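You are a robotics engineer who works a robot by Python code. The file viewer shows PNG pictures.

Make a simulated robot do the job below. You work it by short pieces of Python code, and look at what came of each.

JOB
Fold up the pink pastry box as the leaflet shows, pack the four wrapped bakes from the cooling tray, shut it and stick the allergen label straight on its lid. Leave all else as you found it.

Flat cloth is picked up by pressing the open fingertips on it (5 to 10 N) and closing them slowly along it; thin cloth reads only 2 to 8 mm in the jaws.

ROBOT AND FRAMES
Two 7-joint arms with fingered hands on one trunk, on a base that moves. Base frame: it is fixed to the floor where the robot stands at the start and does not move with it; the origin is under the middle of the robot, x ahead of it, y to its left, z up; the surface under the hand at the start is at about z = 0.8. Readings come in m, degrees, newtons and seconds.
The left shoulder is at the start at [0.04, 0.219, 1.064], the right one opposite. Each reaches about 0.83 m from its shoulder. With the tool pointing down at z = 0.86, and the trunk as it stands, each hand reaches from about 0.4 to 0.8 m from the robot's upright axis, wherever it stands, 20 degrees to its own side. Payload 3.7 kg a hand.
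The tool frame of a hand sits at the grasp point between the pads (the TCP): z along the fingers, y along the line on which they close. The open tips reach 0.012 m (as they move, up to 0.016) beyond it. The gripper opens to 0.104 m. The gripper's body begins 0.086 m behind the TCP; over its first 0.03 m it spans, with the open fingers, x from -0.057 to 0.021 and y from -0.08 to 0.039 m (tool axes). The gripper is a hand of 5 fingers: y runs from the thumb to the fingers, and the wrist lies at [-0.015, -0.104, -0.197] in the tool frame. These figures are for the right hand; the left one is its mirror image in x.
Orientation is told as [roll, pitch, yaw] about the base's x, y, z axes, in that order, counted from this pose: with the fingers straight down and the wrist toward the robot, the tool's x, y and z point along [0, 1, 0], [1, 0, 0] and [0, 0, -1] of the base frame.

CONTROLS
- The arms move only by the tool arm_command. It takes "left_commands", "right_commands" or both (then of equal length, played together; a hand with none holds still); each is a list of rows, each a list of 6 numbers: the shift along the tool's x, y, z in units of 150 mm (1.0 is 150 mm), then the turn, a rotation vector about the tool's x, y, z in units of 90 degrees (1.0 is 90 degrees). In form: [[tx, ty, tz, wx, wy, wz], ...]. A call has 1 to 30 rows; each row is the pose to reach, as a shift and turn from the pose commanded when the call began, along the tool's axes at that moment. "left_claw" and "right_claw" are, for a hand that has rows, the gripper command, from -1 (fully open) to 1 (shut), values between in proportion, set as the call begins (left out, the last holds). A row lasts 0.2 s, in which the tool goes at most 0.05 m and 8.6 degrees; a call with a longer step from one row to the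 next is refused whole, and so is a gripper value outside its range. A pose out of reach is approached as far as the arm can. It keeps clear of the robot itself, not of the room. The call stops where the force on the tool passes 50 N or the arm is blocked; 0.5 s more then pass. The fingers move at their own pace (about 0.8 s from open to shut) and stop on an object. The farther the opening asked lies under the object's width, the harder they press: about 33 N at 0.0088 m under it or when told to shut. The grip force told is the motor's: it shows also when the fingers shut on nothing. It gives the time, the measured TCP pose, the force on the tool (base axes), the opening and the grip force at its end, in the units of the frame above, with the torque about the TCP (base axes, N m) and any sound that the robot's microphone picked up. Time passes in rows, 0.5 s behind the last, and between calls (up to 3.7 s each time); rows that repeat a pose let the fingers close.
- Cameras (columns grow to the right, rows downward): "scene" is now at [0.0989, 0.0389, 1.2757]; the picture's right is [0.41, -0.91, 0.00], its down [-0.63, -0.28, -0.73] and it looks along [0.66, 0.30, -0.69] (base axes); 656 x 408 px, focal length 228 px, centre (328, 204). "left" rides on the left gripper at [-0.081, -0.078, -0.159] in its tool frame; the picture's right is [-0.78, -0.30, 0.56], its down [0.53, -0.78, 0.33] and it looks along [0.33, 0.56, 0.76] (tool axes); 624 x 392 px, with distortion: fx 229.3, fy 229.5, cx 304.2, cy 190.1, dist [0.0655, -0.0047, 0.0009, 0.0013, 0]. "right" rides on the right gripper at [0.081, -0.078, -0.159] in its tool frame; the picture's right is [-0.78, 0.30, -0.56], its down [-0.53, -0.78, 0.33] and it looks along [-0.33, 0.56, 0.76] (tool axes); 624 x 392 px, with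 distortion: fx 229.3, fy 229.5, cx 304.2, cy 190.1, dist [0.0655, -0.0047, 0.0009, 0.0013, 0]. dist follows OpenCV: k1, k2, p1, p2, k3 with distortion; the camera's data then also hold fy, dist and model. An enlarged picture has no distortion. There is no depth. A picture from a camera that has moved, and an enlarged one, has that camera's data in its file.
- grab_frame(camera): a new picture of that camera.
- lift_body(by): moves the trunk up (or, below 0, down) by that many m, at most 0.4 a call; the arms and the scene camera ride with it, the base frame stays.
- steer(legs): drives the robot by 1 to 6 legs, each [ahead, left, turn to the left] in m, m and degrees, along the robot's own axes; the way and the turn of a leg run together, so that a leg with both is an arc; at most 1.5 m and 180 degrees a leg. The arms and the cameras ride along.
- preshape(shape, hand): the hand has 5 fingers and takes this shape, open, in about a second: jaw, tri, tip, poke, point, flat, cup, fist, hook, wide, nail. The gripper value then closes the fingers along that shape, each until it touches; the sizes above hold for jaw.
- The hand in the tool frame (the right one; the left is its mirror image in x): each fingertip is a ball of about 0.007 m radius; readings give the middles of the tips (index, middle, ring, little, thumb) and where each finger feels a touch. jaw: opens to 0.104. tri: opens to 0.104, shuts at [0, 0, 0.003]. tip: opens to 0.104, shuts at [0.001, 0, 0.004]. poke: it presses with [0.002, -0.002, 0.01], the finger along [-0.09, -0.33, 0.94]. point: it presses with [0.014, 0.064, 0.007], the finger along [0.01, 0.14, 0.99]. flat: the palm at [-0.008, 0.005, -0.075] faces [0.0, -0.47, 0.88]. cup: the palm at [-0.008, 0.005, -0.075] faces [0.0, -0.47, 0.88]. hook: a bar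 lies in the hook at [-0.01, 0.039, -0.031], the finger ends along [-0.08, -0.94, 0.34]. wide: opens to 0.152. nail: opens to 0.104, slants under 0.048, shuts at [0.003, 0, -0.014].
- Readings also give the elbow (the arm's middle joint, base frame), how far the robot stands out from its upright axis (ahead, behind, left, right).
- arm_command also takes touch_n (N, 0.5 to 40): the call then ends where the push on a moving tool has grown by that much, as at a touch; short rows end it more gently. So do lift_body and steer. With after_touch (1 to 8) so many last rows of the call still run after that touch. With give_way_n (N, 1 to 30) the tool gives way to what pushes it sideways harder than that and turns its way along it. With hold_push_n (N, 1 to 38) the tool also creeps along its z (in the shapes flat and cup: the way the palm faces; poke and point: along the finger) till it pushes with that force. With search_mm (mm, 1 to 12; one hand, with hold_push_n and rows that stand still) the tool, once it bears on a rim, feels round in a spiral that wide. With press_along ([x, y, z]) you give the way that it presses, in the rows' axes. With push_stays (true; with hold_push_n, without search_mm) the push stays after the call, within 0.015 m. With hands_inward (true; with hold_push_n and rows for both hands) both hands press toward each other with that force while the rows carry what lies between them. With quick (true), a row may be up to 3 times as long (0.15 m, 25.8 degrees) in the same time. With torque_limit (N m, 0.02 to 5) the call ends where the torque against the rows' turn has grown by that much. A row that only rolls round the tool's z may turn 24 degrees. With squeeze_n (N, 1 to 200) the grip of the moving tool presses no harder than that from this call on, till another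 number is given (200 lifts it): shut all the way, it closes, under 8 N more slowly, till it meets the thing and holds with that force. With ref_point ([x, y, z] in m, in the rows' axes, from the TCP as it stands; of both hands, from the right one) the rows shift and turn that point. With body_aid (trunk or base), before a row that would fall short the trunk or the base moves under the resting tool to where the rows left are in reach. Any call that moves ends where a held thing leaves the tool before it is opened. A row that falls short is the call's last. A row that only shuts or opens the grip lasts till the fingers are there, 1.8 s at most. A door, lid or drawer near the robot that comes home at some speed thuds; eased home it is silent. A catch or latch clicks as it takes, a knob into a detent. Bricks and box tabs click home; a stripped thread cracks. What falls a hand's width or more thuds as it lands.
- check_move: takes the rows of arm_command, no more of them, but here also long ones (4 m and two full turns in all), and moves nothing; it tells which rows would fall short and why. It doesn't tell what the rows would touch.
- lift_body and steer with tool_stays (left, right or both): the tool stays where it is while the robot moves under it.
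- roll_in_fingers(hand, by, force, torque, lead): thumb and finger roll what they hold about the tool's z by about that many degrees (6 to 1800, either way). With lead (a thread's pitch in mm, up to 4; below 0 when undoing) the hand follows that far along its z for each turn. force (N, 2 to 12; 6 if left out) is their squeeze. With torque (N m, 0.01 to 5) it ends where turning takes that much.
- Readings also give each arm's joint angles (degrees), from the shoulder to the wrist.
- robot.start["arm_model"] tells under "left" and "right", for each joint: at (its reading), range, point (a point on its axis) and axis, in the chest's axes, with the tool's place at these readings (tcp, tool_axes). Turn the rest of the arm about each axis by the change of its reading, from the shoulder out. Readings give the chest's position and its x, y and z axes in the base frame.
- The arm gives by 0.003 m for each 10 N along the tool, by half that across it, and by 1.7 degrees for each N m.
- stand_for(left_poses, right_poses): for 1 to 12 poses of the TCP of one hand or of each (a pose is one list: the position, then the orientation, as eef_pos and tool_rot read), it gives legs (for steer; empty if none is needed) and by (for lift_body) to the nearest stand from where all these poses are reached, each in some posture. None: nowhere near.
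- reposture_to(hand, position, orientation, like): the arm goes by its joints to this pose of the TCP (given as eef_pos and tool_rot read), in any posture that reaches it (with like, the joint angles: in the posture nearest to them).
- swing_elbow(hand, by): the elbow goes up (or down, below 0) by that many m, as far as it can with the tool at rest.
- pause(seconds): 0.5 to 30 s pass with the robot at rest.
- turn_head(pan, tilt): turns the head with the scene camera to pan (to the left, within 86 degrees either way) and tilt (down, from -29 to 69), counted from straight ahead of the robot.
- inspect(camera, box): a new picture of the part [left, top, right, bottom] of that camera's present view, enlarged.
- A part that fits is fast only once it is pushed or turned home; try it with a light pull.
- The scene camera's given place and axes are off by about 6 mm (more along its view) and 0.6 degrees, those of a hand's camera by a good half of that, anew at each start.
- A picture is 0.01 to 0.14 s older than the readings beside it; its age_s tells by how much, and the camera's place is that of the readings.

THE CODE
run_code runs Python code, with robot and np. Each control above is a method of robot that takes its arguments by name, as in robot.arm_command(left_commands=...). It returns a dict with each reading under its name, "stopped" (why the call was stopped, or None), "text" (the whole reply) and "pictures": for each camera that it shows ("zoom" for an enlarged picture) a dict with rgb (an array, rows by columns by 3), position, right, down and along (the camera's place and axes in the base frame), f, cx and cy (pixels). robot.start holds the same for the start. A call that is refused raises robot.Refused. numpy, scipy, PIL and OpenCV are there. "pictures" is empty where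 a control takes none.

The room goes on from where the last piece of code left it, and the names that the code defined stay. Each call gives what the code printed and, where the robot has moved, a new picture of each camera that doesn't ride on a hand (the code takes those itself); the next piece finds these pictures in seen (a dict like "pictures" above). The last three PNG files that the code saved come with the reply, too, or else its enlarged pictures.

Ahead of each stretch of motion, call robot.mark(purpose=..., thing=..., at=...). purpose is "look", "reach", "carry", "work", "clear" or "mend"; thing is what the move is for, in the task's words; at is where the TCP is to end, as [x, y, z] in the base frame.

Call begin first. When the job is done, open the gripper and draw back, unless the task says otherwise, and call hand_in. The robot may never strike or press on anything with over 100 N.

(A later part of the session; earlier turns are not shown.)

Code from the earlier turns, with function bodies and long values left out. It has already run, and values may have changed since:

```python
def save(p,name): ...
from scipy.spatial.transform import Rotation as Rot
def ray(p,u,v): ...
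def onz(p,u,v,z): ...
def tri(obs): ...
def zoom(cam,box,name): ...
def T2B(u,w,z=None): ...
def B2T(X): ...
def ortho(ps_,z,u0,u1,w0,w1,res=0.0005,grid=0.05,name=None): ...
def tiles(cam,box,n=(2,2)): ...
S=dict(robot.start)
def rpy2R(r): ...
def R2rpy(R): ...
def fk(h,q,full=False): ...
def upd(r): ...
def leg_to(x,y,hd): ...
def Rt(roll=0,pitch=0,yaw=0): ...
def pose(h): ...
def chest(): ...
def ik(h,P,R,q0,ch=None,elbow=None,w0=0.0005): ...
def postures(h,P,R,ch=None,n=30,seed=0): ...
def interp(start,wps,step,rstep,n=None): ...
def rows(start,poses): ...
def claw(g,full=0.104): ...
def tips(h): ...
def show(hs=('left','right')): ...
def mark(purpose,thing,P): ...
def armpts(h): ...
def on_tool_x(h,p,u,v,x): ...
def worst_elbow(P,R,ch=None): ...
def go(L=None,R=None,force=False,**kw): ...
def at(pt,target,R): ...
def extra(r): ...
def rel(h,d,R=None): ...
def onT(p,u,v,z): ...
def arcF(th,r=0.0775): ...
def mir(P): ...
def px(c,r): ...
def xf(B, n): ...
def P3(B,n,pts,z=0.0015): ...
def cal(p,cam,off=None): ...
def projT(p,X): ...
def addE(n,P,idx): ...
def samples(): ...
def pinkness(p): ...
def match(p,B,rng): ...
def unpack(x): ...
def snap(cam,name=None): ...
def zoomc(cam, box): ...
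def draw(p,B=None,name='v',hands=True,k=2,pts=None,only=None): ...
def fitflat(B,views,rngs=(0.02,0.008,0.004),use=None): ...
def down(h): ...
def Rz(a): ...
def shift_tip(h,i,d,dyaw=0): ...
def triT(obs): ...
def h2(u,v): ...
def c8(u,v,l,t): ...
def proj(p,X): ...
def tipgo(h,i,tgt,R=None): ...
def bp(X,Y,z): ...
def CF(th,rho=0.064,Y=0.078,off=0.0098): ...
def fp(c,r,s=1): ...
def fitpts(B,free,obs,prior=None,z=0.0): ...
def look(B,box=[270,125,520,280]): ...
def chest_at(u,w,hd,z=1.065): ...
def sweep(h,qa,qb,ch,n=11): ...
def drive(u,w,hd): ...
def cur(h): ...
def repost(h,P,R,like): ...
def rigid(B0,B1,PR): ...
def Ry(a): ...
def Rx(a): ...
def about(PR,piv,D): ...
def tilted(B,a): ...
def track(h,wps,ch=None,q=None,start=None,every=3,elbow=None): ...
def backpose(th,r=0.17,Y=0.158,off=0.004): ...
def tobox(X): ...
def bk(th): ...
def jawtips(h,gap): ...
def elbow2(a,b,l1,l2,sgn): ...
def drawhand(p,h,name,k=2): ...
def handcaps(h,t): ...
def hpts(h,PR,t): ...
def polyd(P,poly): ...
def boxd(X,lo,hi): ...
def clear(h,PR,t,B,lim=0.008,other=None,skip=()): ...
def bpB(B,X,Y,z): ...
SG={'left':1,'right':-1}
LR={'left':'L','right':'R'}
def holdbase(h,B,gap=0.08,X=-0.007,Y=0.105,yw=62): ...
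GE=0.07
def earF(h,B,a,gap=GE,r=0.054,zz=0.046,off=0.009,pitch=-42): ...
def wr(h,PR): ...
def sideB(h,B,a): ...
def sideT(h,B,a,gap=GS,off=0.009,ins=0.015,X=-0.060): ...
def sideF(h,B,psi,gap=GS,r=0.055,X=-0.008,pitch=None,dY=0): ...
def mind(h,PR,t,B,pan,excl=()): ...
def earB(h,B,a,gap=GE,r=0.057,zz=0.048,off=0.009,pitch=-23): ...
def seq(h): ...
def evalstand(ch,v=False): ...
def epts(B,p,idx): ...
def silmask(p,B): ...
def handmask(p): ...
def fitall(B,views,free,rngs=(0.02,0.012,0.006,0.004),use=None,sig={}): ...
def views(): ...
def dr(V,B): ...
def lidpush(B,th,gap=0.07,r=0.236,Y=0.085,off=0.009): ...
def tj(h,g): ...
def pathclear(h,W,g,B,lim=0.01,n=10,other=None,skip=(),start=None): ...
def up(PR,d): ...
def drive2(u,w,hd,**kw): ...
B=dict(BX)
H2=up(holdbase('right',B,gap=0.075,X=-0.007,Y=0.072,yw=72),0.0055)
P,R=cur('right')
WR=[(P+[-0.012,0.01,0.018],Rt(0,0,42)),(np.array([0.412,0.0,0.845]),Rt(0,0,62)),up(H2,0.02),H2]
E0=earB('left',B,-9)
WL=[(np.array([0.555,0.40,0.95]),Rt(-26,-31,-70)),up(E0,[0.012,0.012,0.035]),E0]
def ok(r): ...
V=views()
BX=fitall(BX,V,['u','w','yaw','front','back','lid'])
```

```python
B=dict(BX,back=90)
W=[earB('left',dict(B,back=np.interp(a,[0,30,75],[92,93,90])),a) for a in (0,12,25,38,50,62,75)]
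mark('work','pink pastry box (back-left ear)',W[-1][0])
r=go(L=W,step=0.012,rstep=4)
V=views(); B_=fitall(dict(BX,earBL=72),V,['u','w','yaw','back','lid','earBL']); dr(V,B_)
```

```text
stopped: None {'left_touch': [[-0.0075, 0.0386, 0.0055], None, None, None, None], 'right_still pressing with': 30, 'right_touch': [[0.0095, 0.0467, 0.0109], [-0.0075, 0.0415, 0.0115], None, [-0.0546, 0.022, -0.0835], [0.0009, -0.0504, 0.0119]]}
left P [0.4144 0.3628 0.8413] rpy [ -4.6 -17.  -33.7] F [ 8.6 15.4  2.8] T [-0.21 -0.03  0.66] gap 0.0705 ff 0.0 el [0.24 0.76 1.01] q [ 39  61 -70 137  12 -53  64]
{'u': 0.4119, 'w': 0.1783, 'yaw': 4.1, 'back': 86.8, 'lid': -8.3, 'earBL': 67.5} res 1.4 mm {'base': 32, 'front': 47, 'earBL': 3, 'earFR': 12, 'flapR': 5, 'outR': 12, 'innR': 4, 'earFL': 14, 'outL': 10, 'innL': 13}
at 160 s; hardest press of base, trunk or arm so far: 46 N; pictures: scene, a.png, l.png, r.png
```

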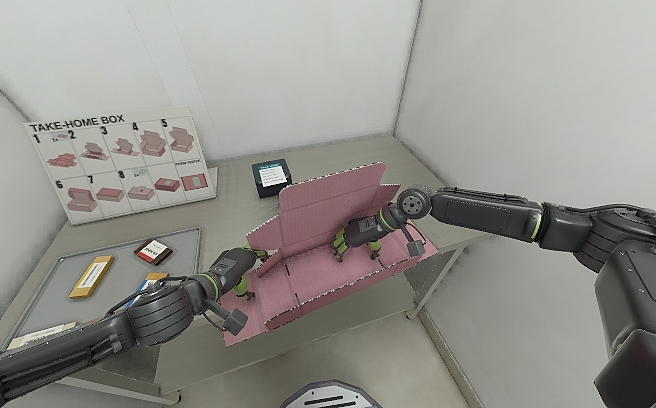

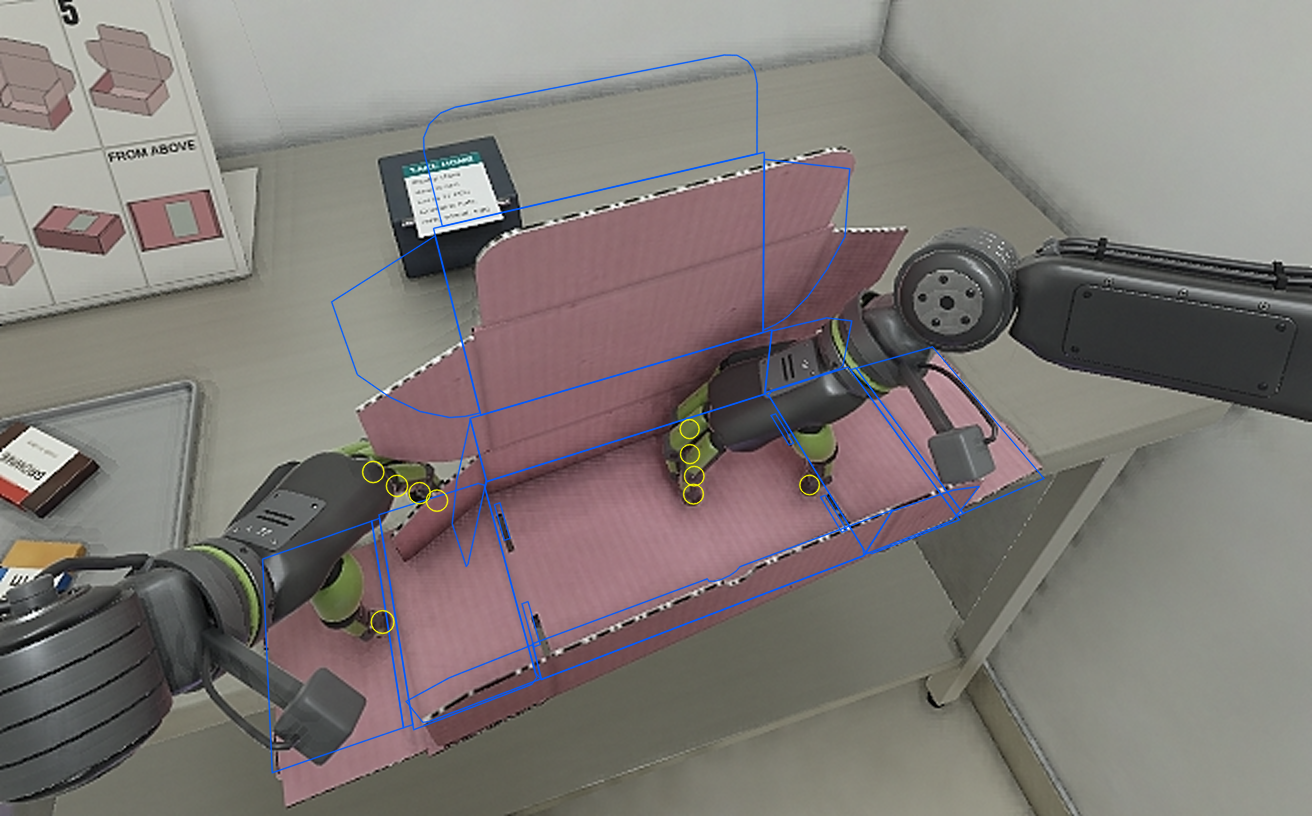

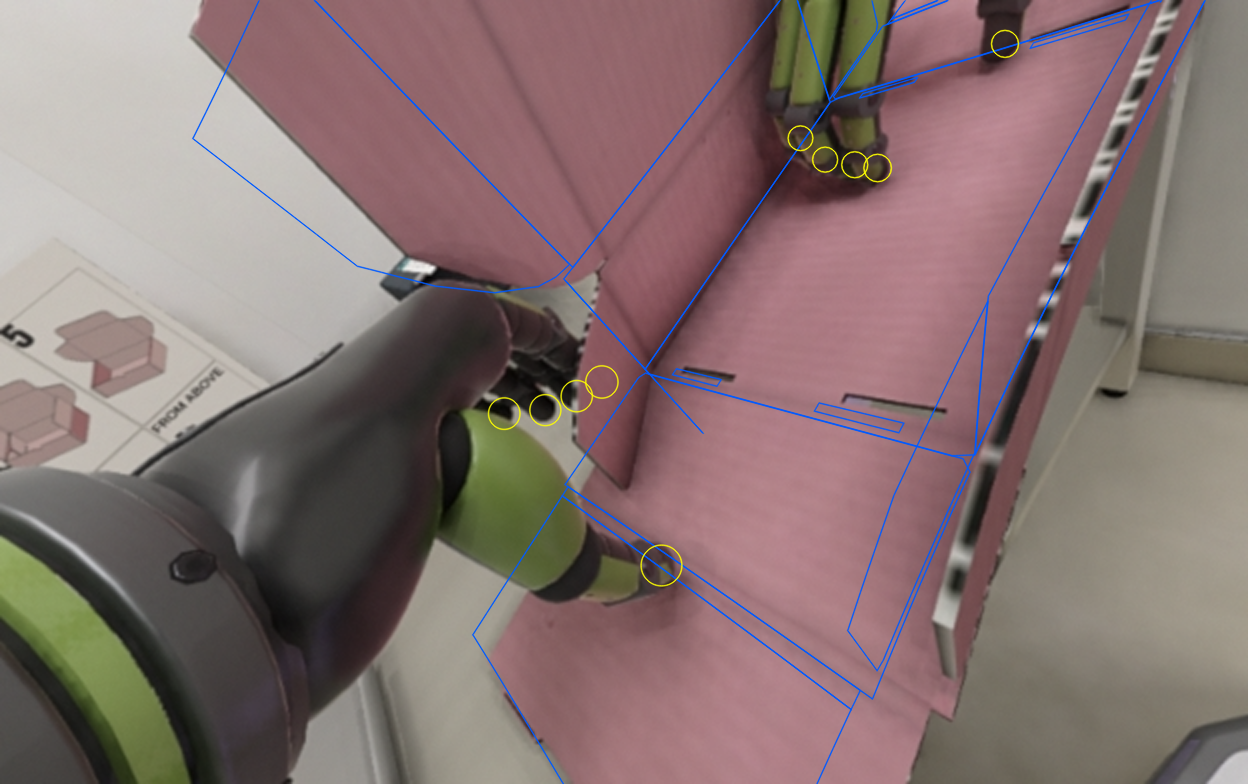

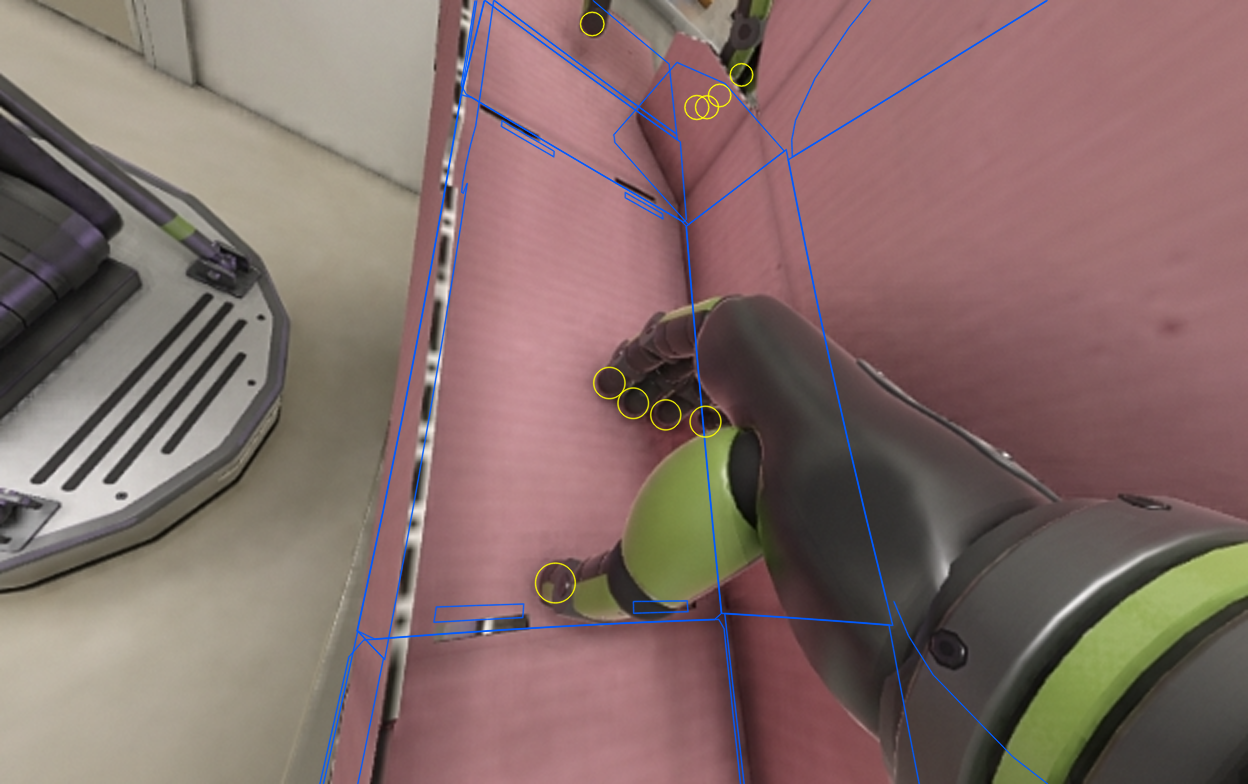

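```python
B_=fitall(dict(BX,u=0.404,w=0.176,yaw=7,back=102,lid=0,earBL=25),V,['u','w','yaw','back','lid','earBL','front','roll','pitch','z'],sig={'z':0.002,'roll':2,'pitch':2})
draw(V[0],B_,'a'); draw(zoomc('left',[230,100,400,280]),B_,'l'); draw(zoomc('right',[270,0,430,130]),B_,'r'); show()
R_,t_=xf(B_,'earBL'); print(np.round((tips('left')-t_)@R_,4))
```

```text
{'u': 0.4039, 'w': 0.1739, 'yaw': 7.2, 'back': 100.7, 'lid': 1.7, 'earBL': 21.5, 'front': 68.9, 'roll': 0.6, 'pitch': 0.4, 'z': 0.8036} res 0.4 mm {'base': 9, 'front': 17, 'lid': 1, 'tuck': 39, 'earFL': 8, 'earBL': 18, 'flapL': 22, 'outL': 14, 'innL': 24, 'earFR': 5, 'flapR': 5, 'outR': 8, 'innR': 12}
left P [0.4144 0.3628 0.8413] rpy [ -4.6 -17.  -33.7] F [ 8.6 15.4  2.8] T [-0.21 -0.03  0.66] gap 0.0705 ff 0.0 el [0.24 0.76 1.01] q [ 39  61 -70 137  12 -53  64]
right P [0.4122 0.1135 0.8149] rpy [-0.9 -1.4 73.4] F [-9.2 -9.9 31.2] T [ 0.62 -0.3   0.25] gap 0.0718 ff 0.1 el [ 0.17 -0.18  1.07] q [ 71  51 -90 104  98 -46 -41]
[[ 0.1271  0.1592 -0.0045]
 [ 0.1237  0.1642 -0.0186]
 [ 0.1255  0.1726 -0.033 ]
 [ 0.1351  0.1796 -0.0481]
 [ 0.1136  0.2322  0.033 ]]
at 160 s; hardest press of base, trunk or arm so far: 46 N; pictures: a.png, l.png, r.png
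```

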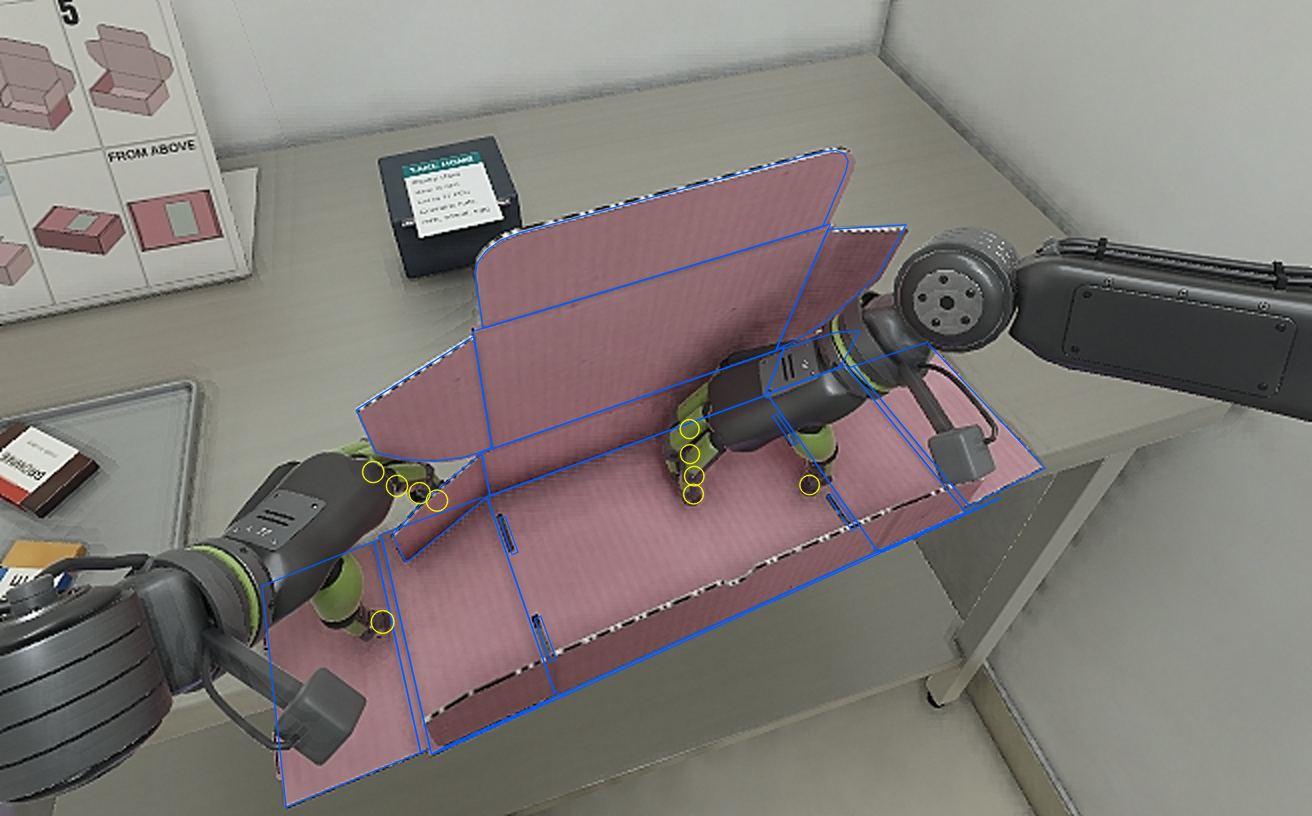

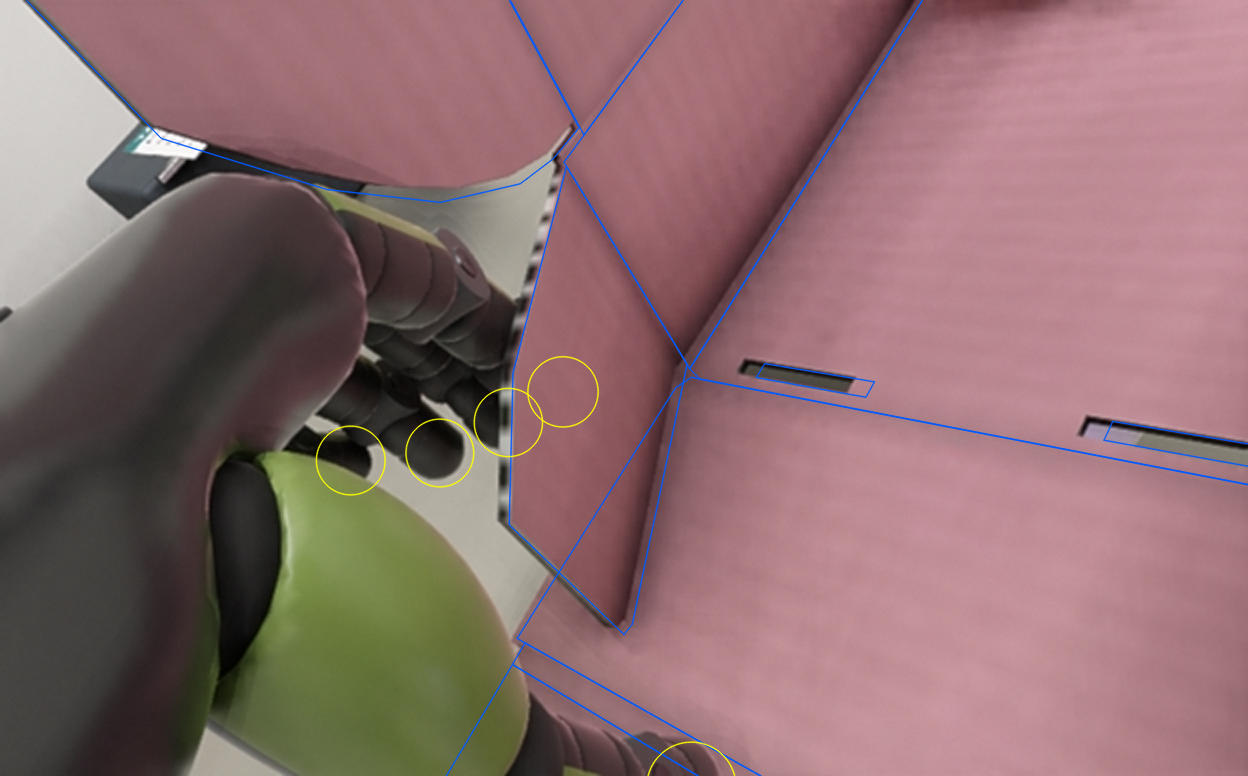

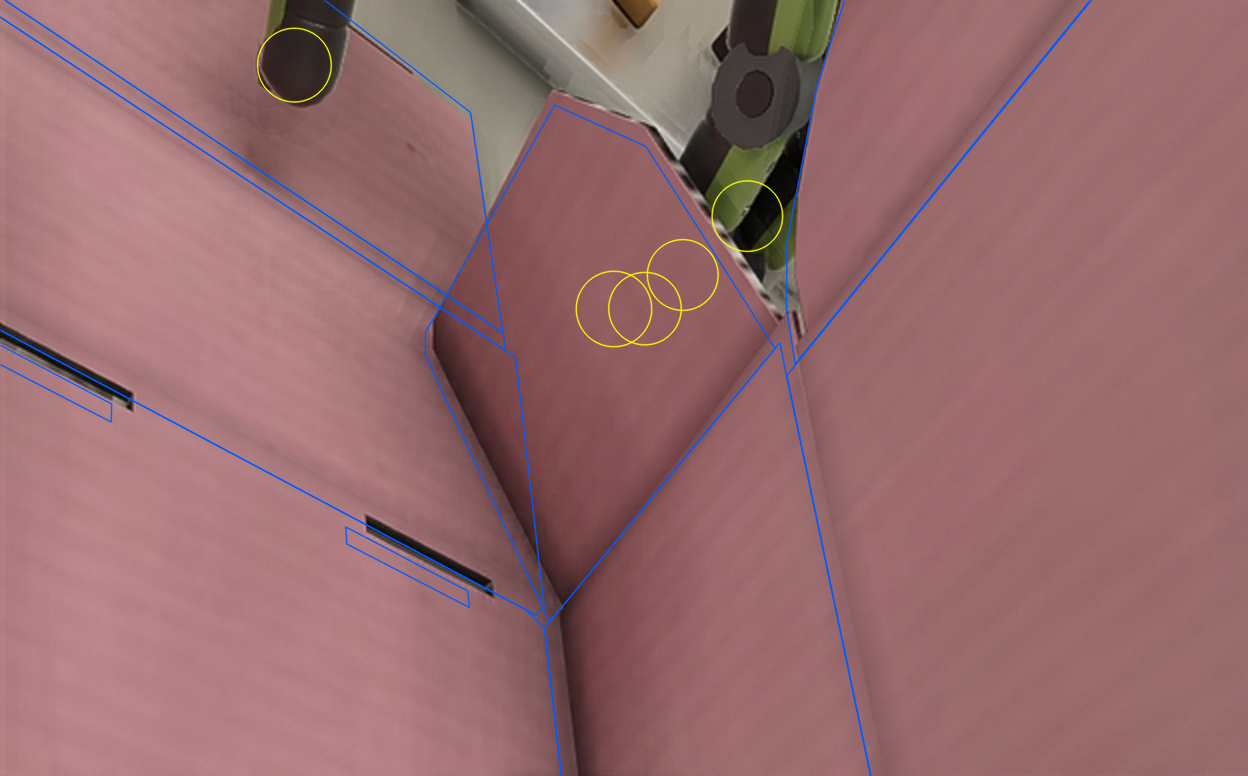

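```python
R_,t_=xf(B_,'earBL'); nrm=-R_[:,2]; nrm[2]=0; nrm/=np.linalg.norm(nrm); out=R_[:,1].copy(); out[2]=0
print(nrm,out)
P,R=pose('left'); tip=tips('left')[0]
Bm=dict(BX,u=0.405,w=0.175,yaw=6.5,back=90,lid=1,earBL=8)
def earB(h,B,a,gap=GE,off=0.009,r0=0.064):
    s=SG[h]; n='earB'+LR[h]; b=dict(B); b[n]=a
    zz=np.interp(a,[35,95],[0.014,0.042]); r=np.interp(a,[35,95],[r0,0.059])
    c=P3(b,n,(0.0795+zz,s*(0.1209+r)),-off)[0]
    yw=np.interp(a,[0,60,128],[-55,-40,-32]); pt=np.interp(a,[35,95],[-2,-21])
    return at(jawtips(h,gap)[0],c,Rz(B['yaw'])@Ry(np.interp(a,[0,60,128],[4,4,4]))@Rt(0,pt,s*yw))
for a in (0,20,35,50,65,80,100,128):
    B=dict(Bm,earBL=a,back=np.interp(a,[0,60,128],[94,91,84])); PR=earB('left',B,a)
    print(a,np.round(PR[0],3),wr('left',PR),clear('left',PR,tj('left',GE),B,0.012,other=('right',pose('right'),S['right_fingertips'])))
E1=earB('left',Bm,-4)
W=[(P+0.018*nrm+0.004*out+[0,0,0.002],R),(P+0.034*nrm+0.016*out-[0,0,0.003],Rt(-4,-10,-40)),up(E1,[0.002,0.002,0.004])]
print([np.round(w[0],3) for w in W]); pathclear('left',W,GE,Bm,0.008,n=8)
```

```text
[0.875  0.4841 0.    ] [-0.4746  0.8783  0.    ]
0 [0.448 0.404 0.819] [0.399 0.499 1.016] index2/earBL:0 index1/earBL:6 index2/outL:7 thumb2/innL:7 middle2/table:7 index2/table:9 thumb2/table:10
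20 [0.423 0.399 0.818] [0.366 0.487 1.015] index2/earBL:0 index1/earBL:2 middle2/outL:3 index2/outL:4 middle2/rimL:5 thumb2/innL:6 middle2/table:6
35 [0.406 0.39  0.818] [0.344 0.473 1.015] index2/earBL:0 index1/earBL:0 middle2/outL:2 index2/outL:4 ring2/outL:5 middle2/table:5 ring2/rimL:6
50 [0.392 0.376 0.822] [0.311 0.464 1.01 ] index1/earBL:-3 index2/earBL:-1 thumb2/innL:6 middle2/outL:9 index2/outL:11
65 [0.382 0.36  0.826] [0.284 0.451 1.005] index1/earBL:-7 index2/earBL:-5 thumb2/rimL:7 thumb2/innL:7 thumb2/outL:9 middle1/earBL:11
80 [0.379 0.343 0.831] [0.265 0.438 0.999] index2/earBL:-6 index1/earBL:-5 middle1/earBL:7 middle2/earBL:9 thumb2/outL:9 thumb2/rimL:10
100 [0.38  0.321 0.837] [0.251 0.416 0.992] index2/earBL:-5 index1/earBL:3 middle2/earBL:7 middle1/earBL:7 thumb2/outL:11
128 [0.392 0.292 0.839] [0.258 0.379 0.995] index2/earBL:-4 middle2/earBL:1 middle1/earBL:4 index1/earBL:6 ring2/earBL:9
[array([0.428, 0.375, 0.843]), array([0.437, 0.393, 0.838]), array([0.455, 0.406, 0.823])]
l 0 [0.423 0.37  0.842] index2/earBL:-6 index1/flapL:-6 index2/flapL:-4 middle2/earBL:-3 middle1/flapL:8
l 1 [0.43  0.378 0.842] index2/earBL:-8 index1/flapL:0 index2/flapL:4 middle2/earBL:5
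l 2 [0.433 0.385 0.841] index2/earBL:-4 index1/flapL:6
l 3 [0.436 0.392 0.839] index2/earBL:-1
l 4 [0.44  0.396 0.835] index2/earBL:3
l 5 [0.445 0.399 0.831] index2/earBL:7
at 160 s; hardest press of base, trunk or arm so far: 46 N; pictures: none, as the robot has not moved
```

```python
def earB(h,B,a,gap=GE,off=0.009,r0=0.065):
    s=SG[h]; n='earB'+LR[h]; b=dict(B); b[n]=a
    zz=np.interp(a,[50,80,128],[0.020,0.029,0.047]); r=np.interp(a,[35,95],[r0,0.060])
    c=P3(b,n,(0.0795+zz,s*(0.1209+r)),-off)[0]
    yw=np.interp(a,[0,60,128],[-55,-42,-28]); tl=np.interp(a,[0,35,80,128],[8,14,24,26]); t=np.radians(a)
    nn=np.array([np.cos(t),s*np.sin(t),0]); D=Rot.from_rotvec(np.cross([0,0,1.],nn)*np.radians(tl)).as_matrix()
    return at(jawtips(h,gap)[0],c,Rz(B['yaw'])@D@Rt(0,0,s*yw))
for a in (0,20,35,50,65,80,100,128):
    B=dict(Bm,earBL=a,back=np.interp(a,[0,60,128],[94,91,84])); PR=earB('left',B,a)
    print(a,np.round(PR[0],3),wr('left',PR),clear('left',PR,tj('left',GE),B,0.012,other=('right',pose('right'),S['right_fingertips'])))
P,R=pose('left'); E1=earB('left',Bm,-4)
W=[(P+0.012*nrm+0.008*out,R),(P+0.030*nrm+0.020*out-[0,0,0.003],Rt(-4,-10,-40)),up(E1,[0.002,0.002,0.004])]
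mark('mend','pink pastry box (back-left ear)',W[-1][0])
r=go(L=W,step=0.015,rstep=5)
V=views(); BX=fitall(Bm,V,['u','w','yaw','back','lid','earBL','front']); dr(V,BX); show(['right'])
```

```text
0 [0.448 0.405 0.828] [0.418 0.496 1.03 ] index2/earBL:0 index1/earBL:11 middle2/table:12
20 [0.423 0.4   0.826] [0.394 0.501 1.023] index2/earBL:0 middle2/outL:6 middle2/rimL:8 middle2/table:9 index2/outL:10 ring2/table:10 index1/earBL:11
35 [0.406 0.391 0.823] [0.373 0.502 1.014] index2/earBL:0 middle2/outL:5 ring2/outL:5 ring2/rimL:5 ring2/innL:7 index1/earBL:8 middle2/table:8
50 [0.392 0.378 0.821] [0.351 0.501 1.002] index2/earBL:0 ring2/outL:3 middle2/outL:4 index1/earBL:5 ring2/table:6 thumb2/innL:7 middle2/table:7
65 [0.382 0.361 0.823] [0.326 0.496 0.992] index2/earBL:0 index1/earBL:3 thumb2/innL:6 ring2/outL:7 thumb2/rimL:7 thumb2/outL:9 middle2/outL:9
80 [0.377 0.343 0.824] [0.301 0.485 0.979] index2/earBL:0 index1/earBL:1 thumb2/outL:4 thumb2/rimL:7 thumb2/innL:11
100 [0.378 0.319 0.83 ] [0.271 0.452 0.974] index2/earBL:0 index1/earBL:1 thumb2/outL:5 middle1/earBL:10 middle2/earBL:11
128 [0.391 0.288 0.839] [0.247 0.394 0.972] index2/earBL:0 middle2/earBL:6 thumb2/outL:9 thumb2/base:10 middle1/earBL:10 index1/earBL:11
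stopped: None {'right_still pressing with': 30, 'right_touch': [None, [-0.008, 0.0489, 0.012], None, None, [0.0052, -0.0525, 0.0094]]}
left P [0.4538 0.4016 0.8279] rpy [ -6.9   5.  -49.4] F [ 0.8  0.1 -0.1] T [0.   0.01 0.  ] gap 0.0718 ff 0.1 el [0.29 0.75 1.07] q [ 63  60 -79 116  68 -52  20]
{'u': 0.4048, 'w': 0.1756, 'yaw': 7.2, 'back': 89.6, 'lid': -1.3, 'earBL': 8.5, 'front': 82.9} res 0.6 mm {'base': 60, 'front': 74, 'lid': 1, 'tuck': 39, 'earFL': 14, 'earBL': 22, 'flapL': 23, 'outL': 16, 'innL': 55, 'earFR': 12, 'earBR': 1, 'flapR': 24, 'outR': 10, 'innR': 15}
right P [0.4147 0.1151 0.814 ] rpy [-0.9 -0.7 73.1] F [ 1.1  0.2 27.9] T [-0.01 -0.06  0.15] gap 0.0771 ff 0.1 el [ 0.18 -0.18  1.07] q [ 71  50 -90 103  97 -47 -40]
at 162 s; hardest press of base, trunk or arm so far: 46 N; pictures: scene, a.png, l.png, r.png
```

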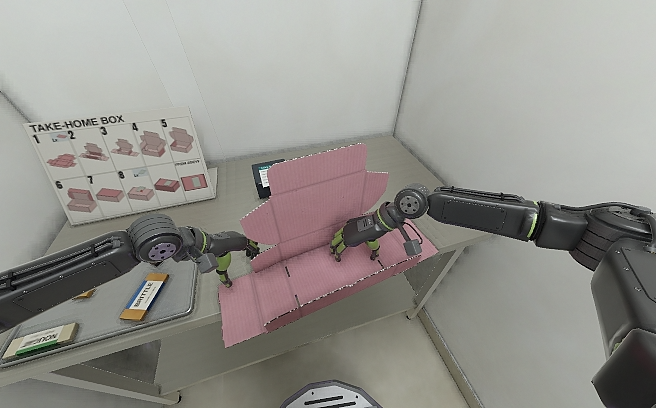

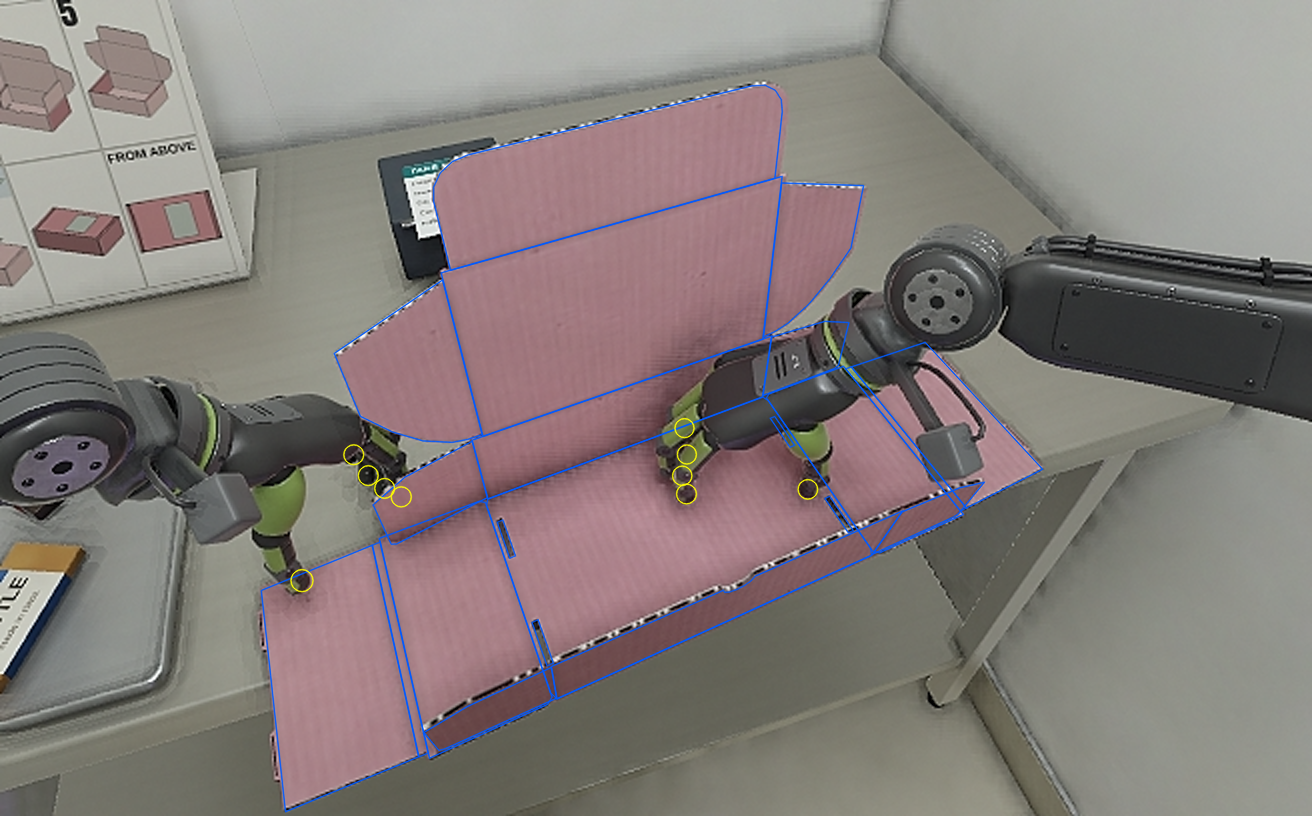

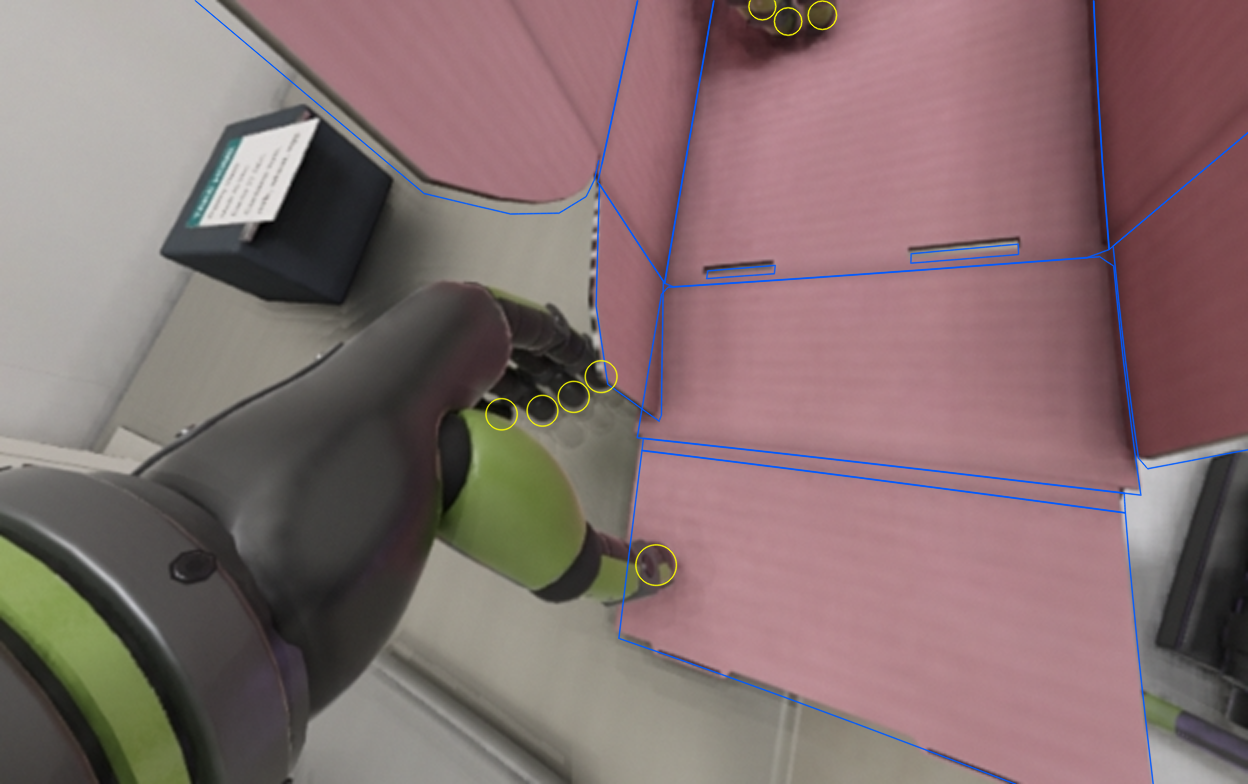

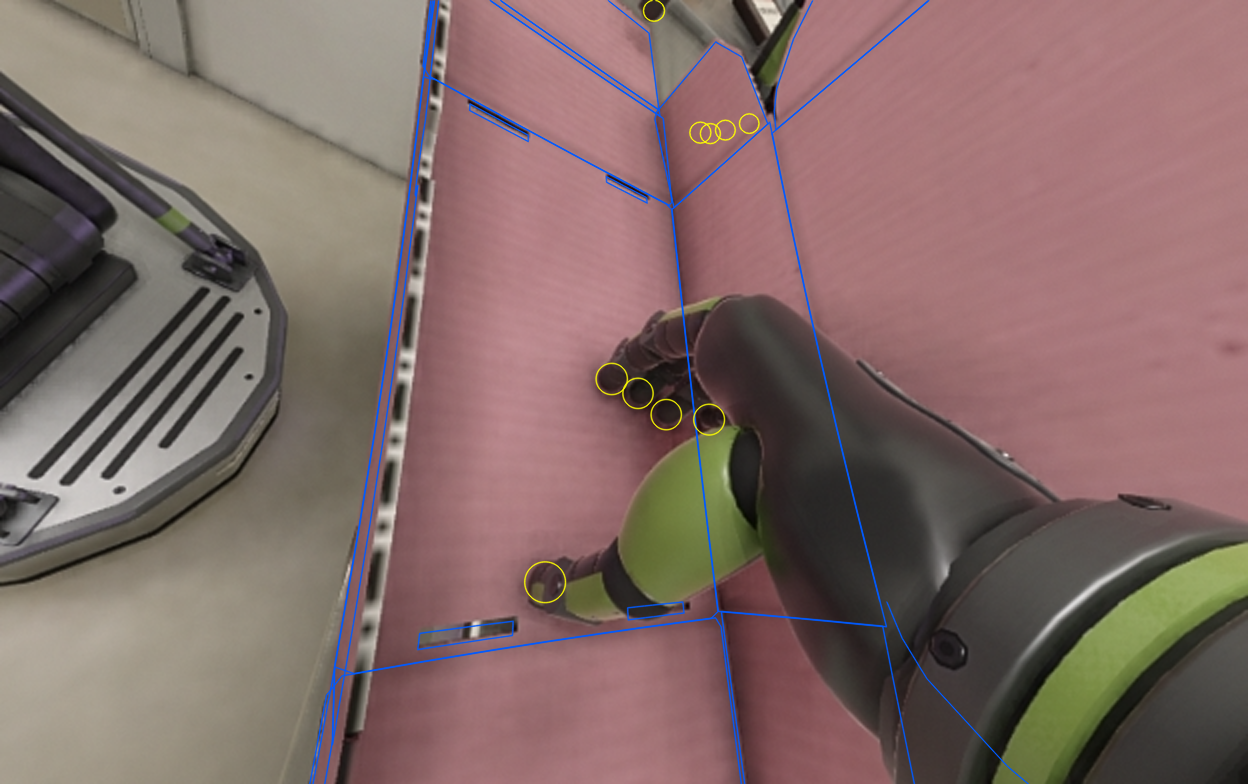

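```python
B=dict(BX,back=90)
W=[earB('left',dict(B,back=np.interp(a,[0,30,75],[91,92,91])),a,r0=0.063) for a in (8,20,32,44,56,68)]
W=[up(w,0.001) for w in W]
mark('work','pink pastry box (back-left ear)',W[-1][0])
r=go(L=W,step=0.01,rstep=4,touch_n=6)
V=views(); B_=fitall(dict(BX,earBL=62 if not r['stopped'] else 25),V,['u','w','yaw','back','lid','earBL']); dr(V,B_)
```

```text
stopped: None {'left_touch': [[-0.0098, 0.045, 0.0122], None, None, None, None], 'right_still pressing with': 30, 'right_touch': [None, [-0.0073, 0.0417, 0.0121], None, None, [0.0047, -0.0493, 0.0114]]}
left P [0.3787 0.3554 0.8248] rpy [-20.3  -6.5 -31.9] F [ 0.   0.4 -0.6] T [-0.01  0.    0.03] gap 0.0716 ff 0.1 el [0.24 0.77 1.03] q [ 44  64 -75 134  31 -42  65]
{'u': 0.4051, 'w': 0.1749, 'yaw': 7.1, 'back': 87.1, 'lid': -1.7, 'earBL': 66.3} res 0.7 mm {'base': 60, 'front': 74, 'back': 4, 'tuck': 40, 'earFL': 27, 'earBL': 14, 'flapL': 42, 'outL': 14, 'innL': 27, 'earFR': 12, 'earBR': 2, 'flapR': 24, 'outR': 10, 'innR': 15}
at 167 s; hardest press of base, trunk or arm so far: 46 N; pictures: scene, a.png, l.png, r.png
```

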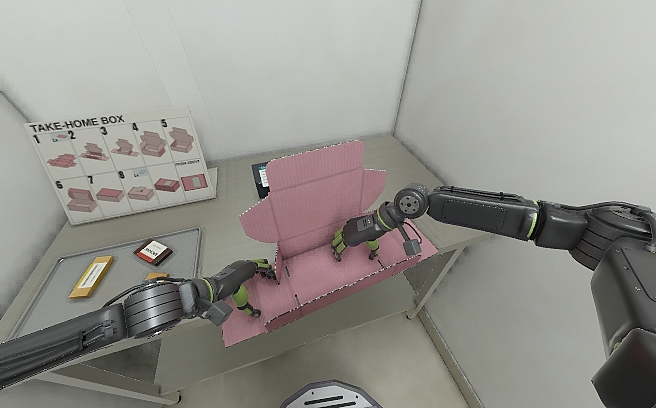

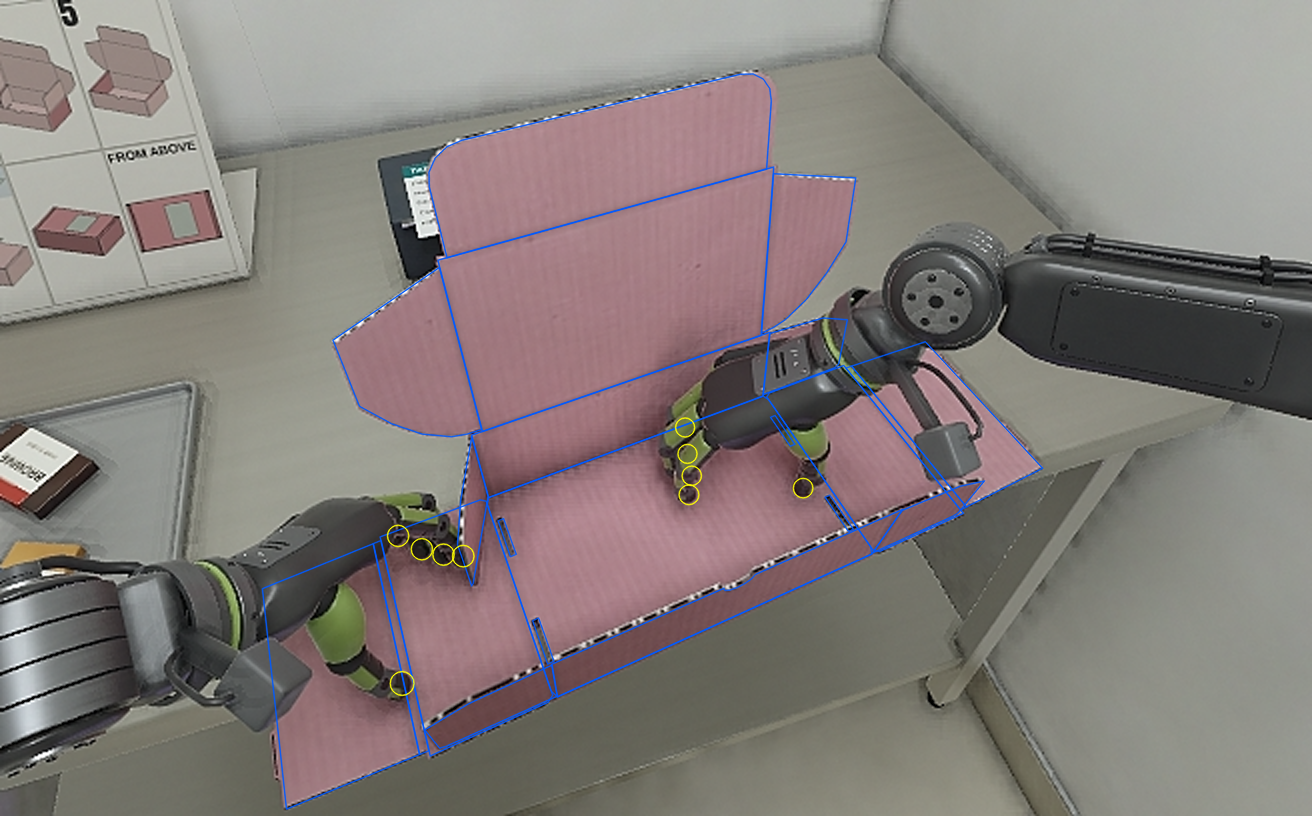

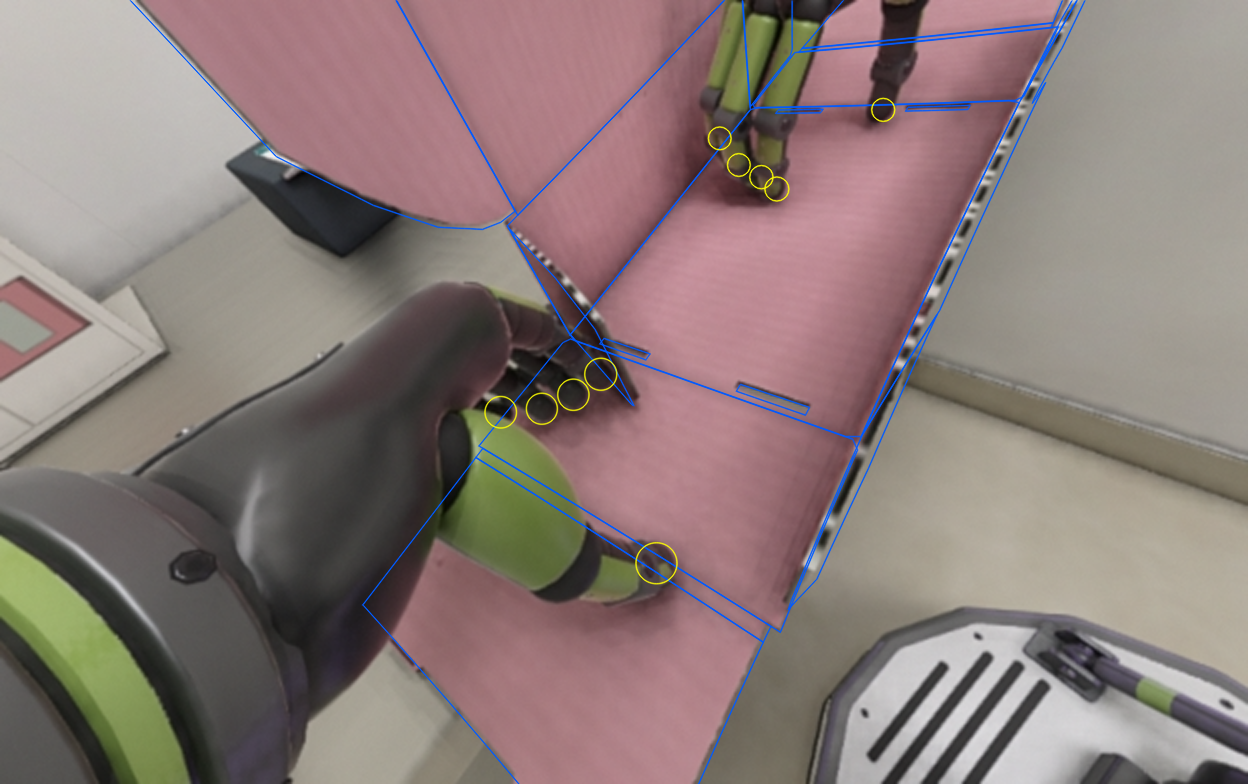

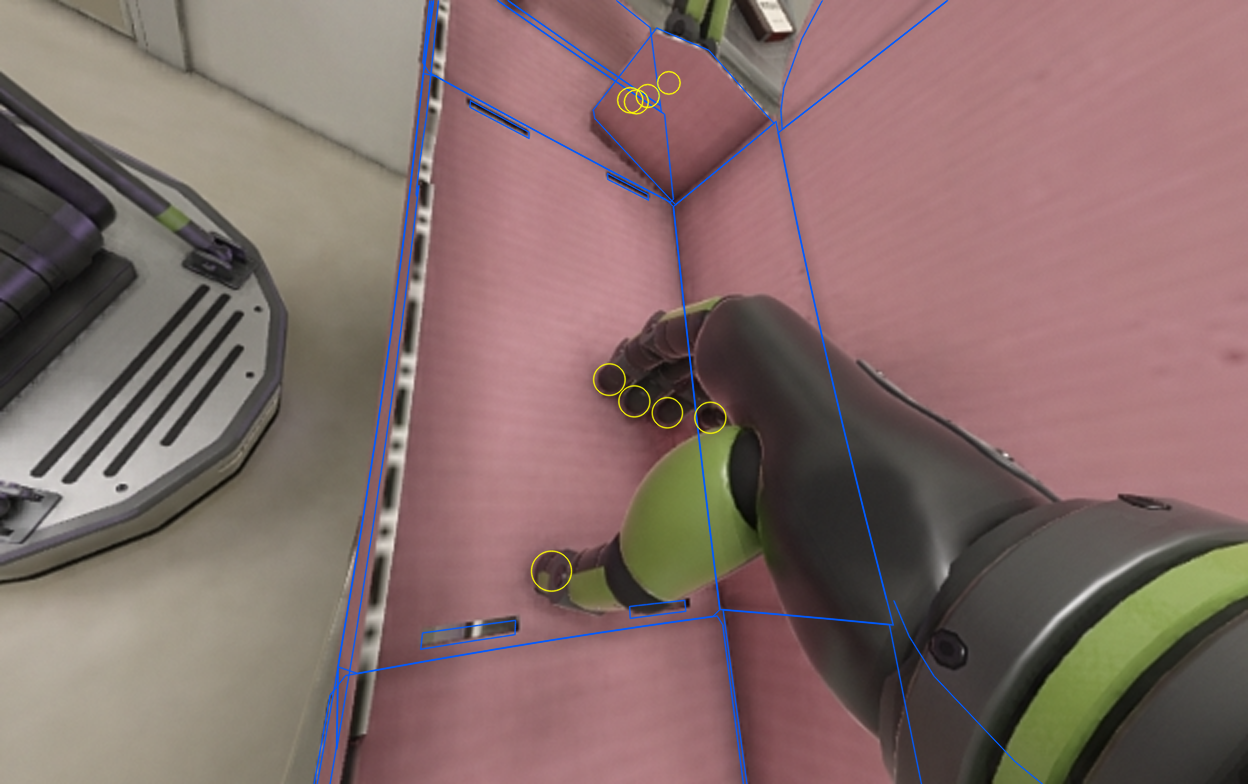

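```python
BX.update(u=B_['u'],w=B_['w'],yaw=B_['yaw']); B=dict(BX)
W=[up(earB('left',dict(B,back=np.interp(a,[70,130],[88,83])),a,r0=0.063),0.001) for a in (80,92,104,116,124,131)]
r=go(L=W,step=0.012,rstep=4,check=True)
mark('work','pink pastry box (back-left ear)',W[-1][0])
r=ok(go(L=W,step=0.012,rstep=4))
V=views(); B_=fitall(dict(BX,earBL=128,back=84),V,['u','w','yaw','back','lid','earBL']); draw(V[1],B_,'l');draw(V[2],B_,'r')
```

```text
7 every row is in reach
left fingertips at the last pose, as now bent (base frame): [[0.329, 0.383, 0.855], [0.331, 0.4, 0.852], [0.332, 0.416, 0.854], [0.329, 0.434, 0.863], [0.252, 0.391, 0.82]]
stopped: None {'left_touch': [[-0.0101, 0.0449, 0.0116], None, None, None, None], 'right_still pressing with': 30, 'right_touch': [None, [-0.007, 0.044, 0.0121], None, None, [0.0041, -0.0476, 0.0113]]}
left P [0.3951 0.2852 0.8398] rpy [-10.1 -24.4 -18.5] F [-1.5  0.7  0.6] T [-0.03 -0.    0.  ] gap 0.0717 ff 0.0 el [0.25 0.68 0.92] q [ 30  39 -73 136 -15 -75  77]
{'u': 0.4053, 'w': 0.1752, 'yaw': 7.2, 'back': 78.0, 'lid': -2.6, 'earBL': 127.6} res 0.9 mm {'base': 87, 'front': 101, 'lid': 1, 'tuck': 38, 'flapL': 47, 'innL': 29, 'earFR': 12, 'earBR': 8, 'flapR': 25, 'outR': 11, 'innR': 25, 'back': 3, 'earFL': 8, 'earBL': 7, 'outL': 13}
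at 169 s; hardest press of base, trunk or arm so far: 46 N; pictures: scene, l.png, r.png
```

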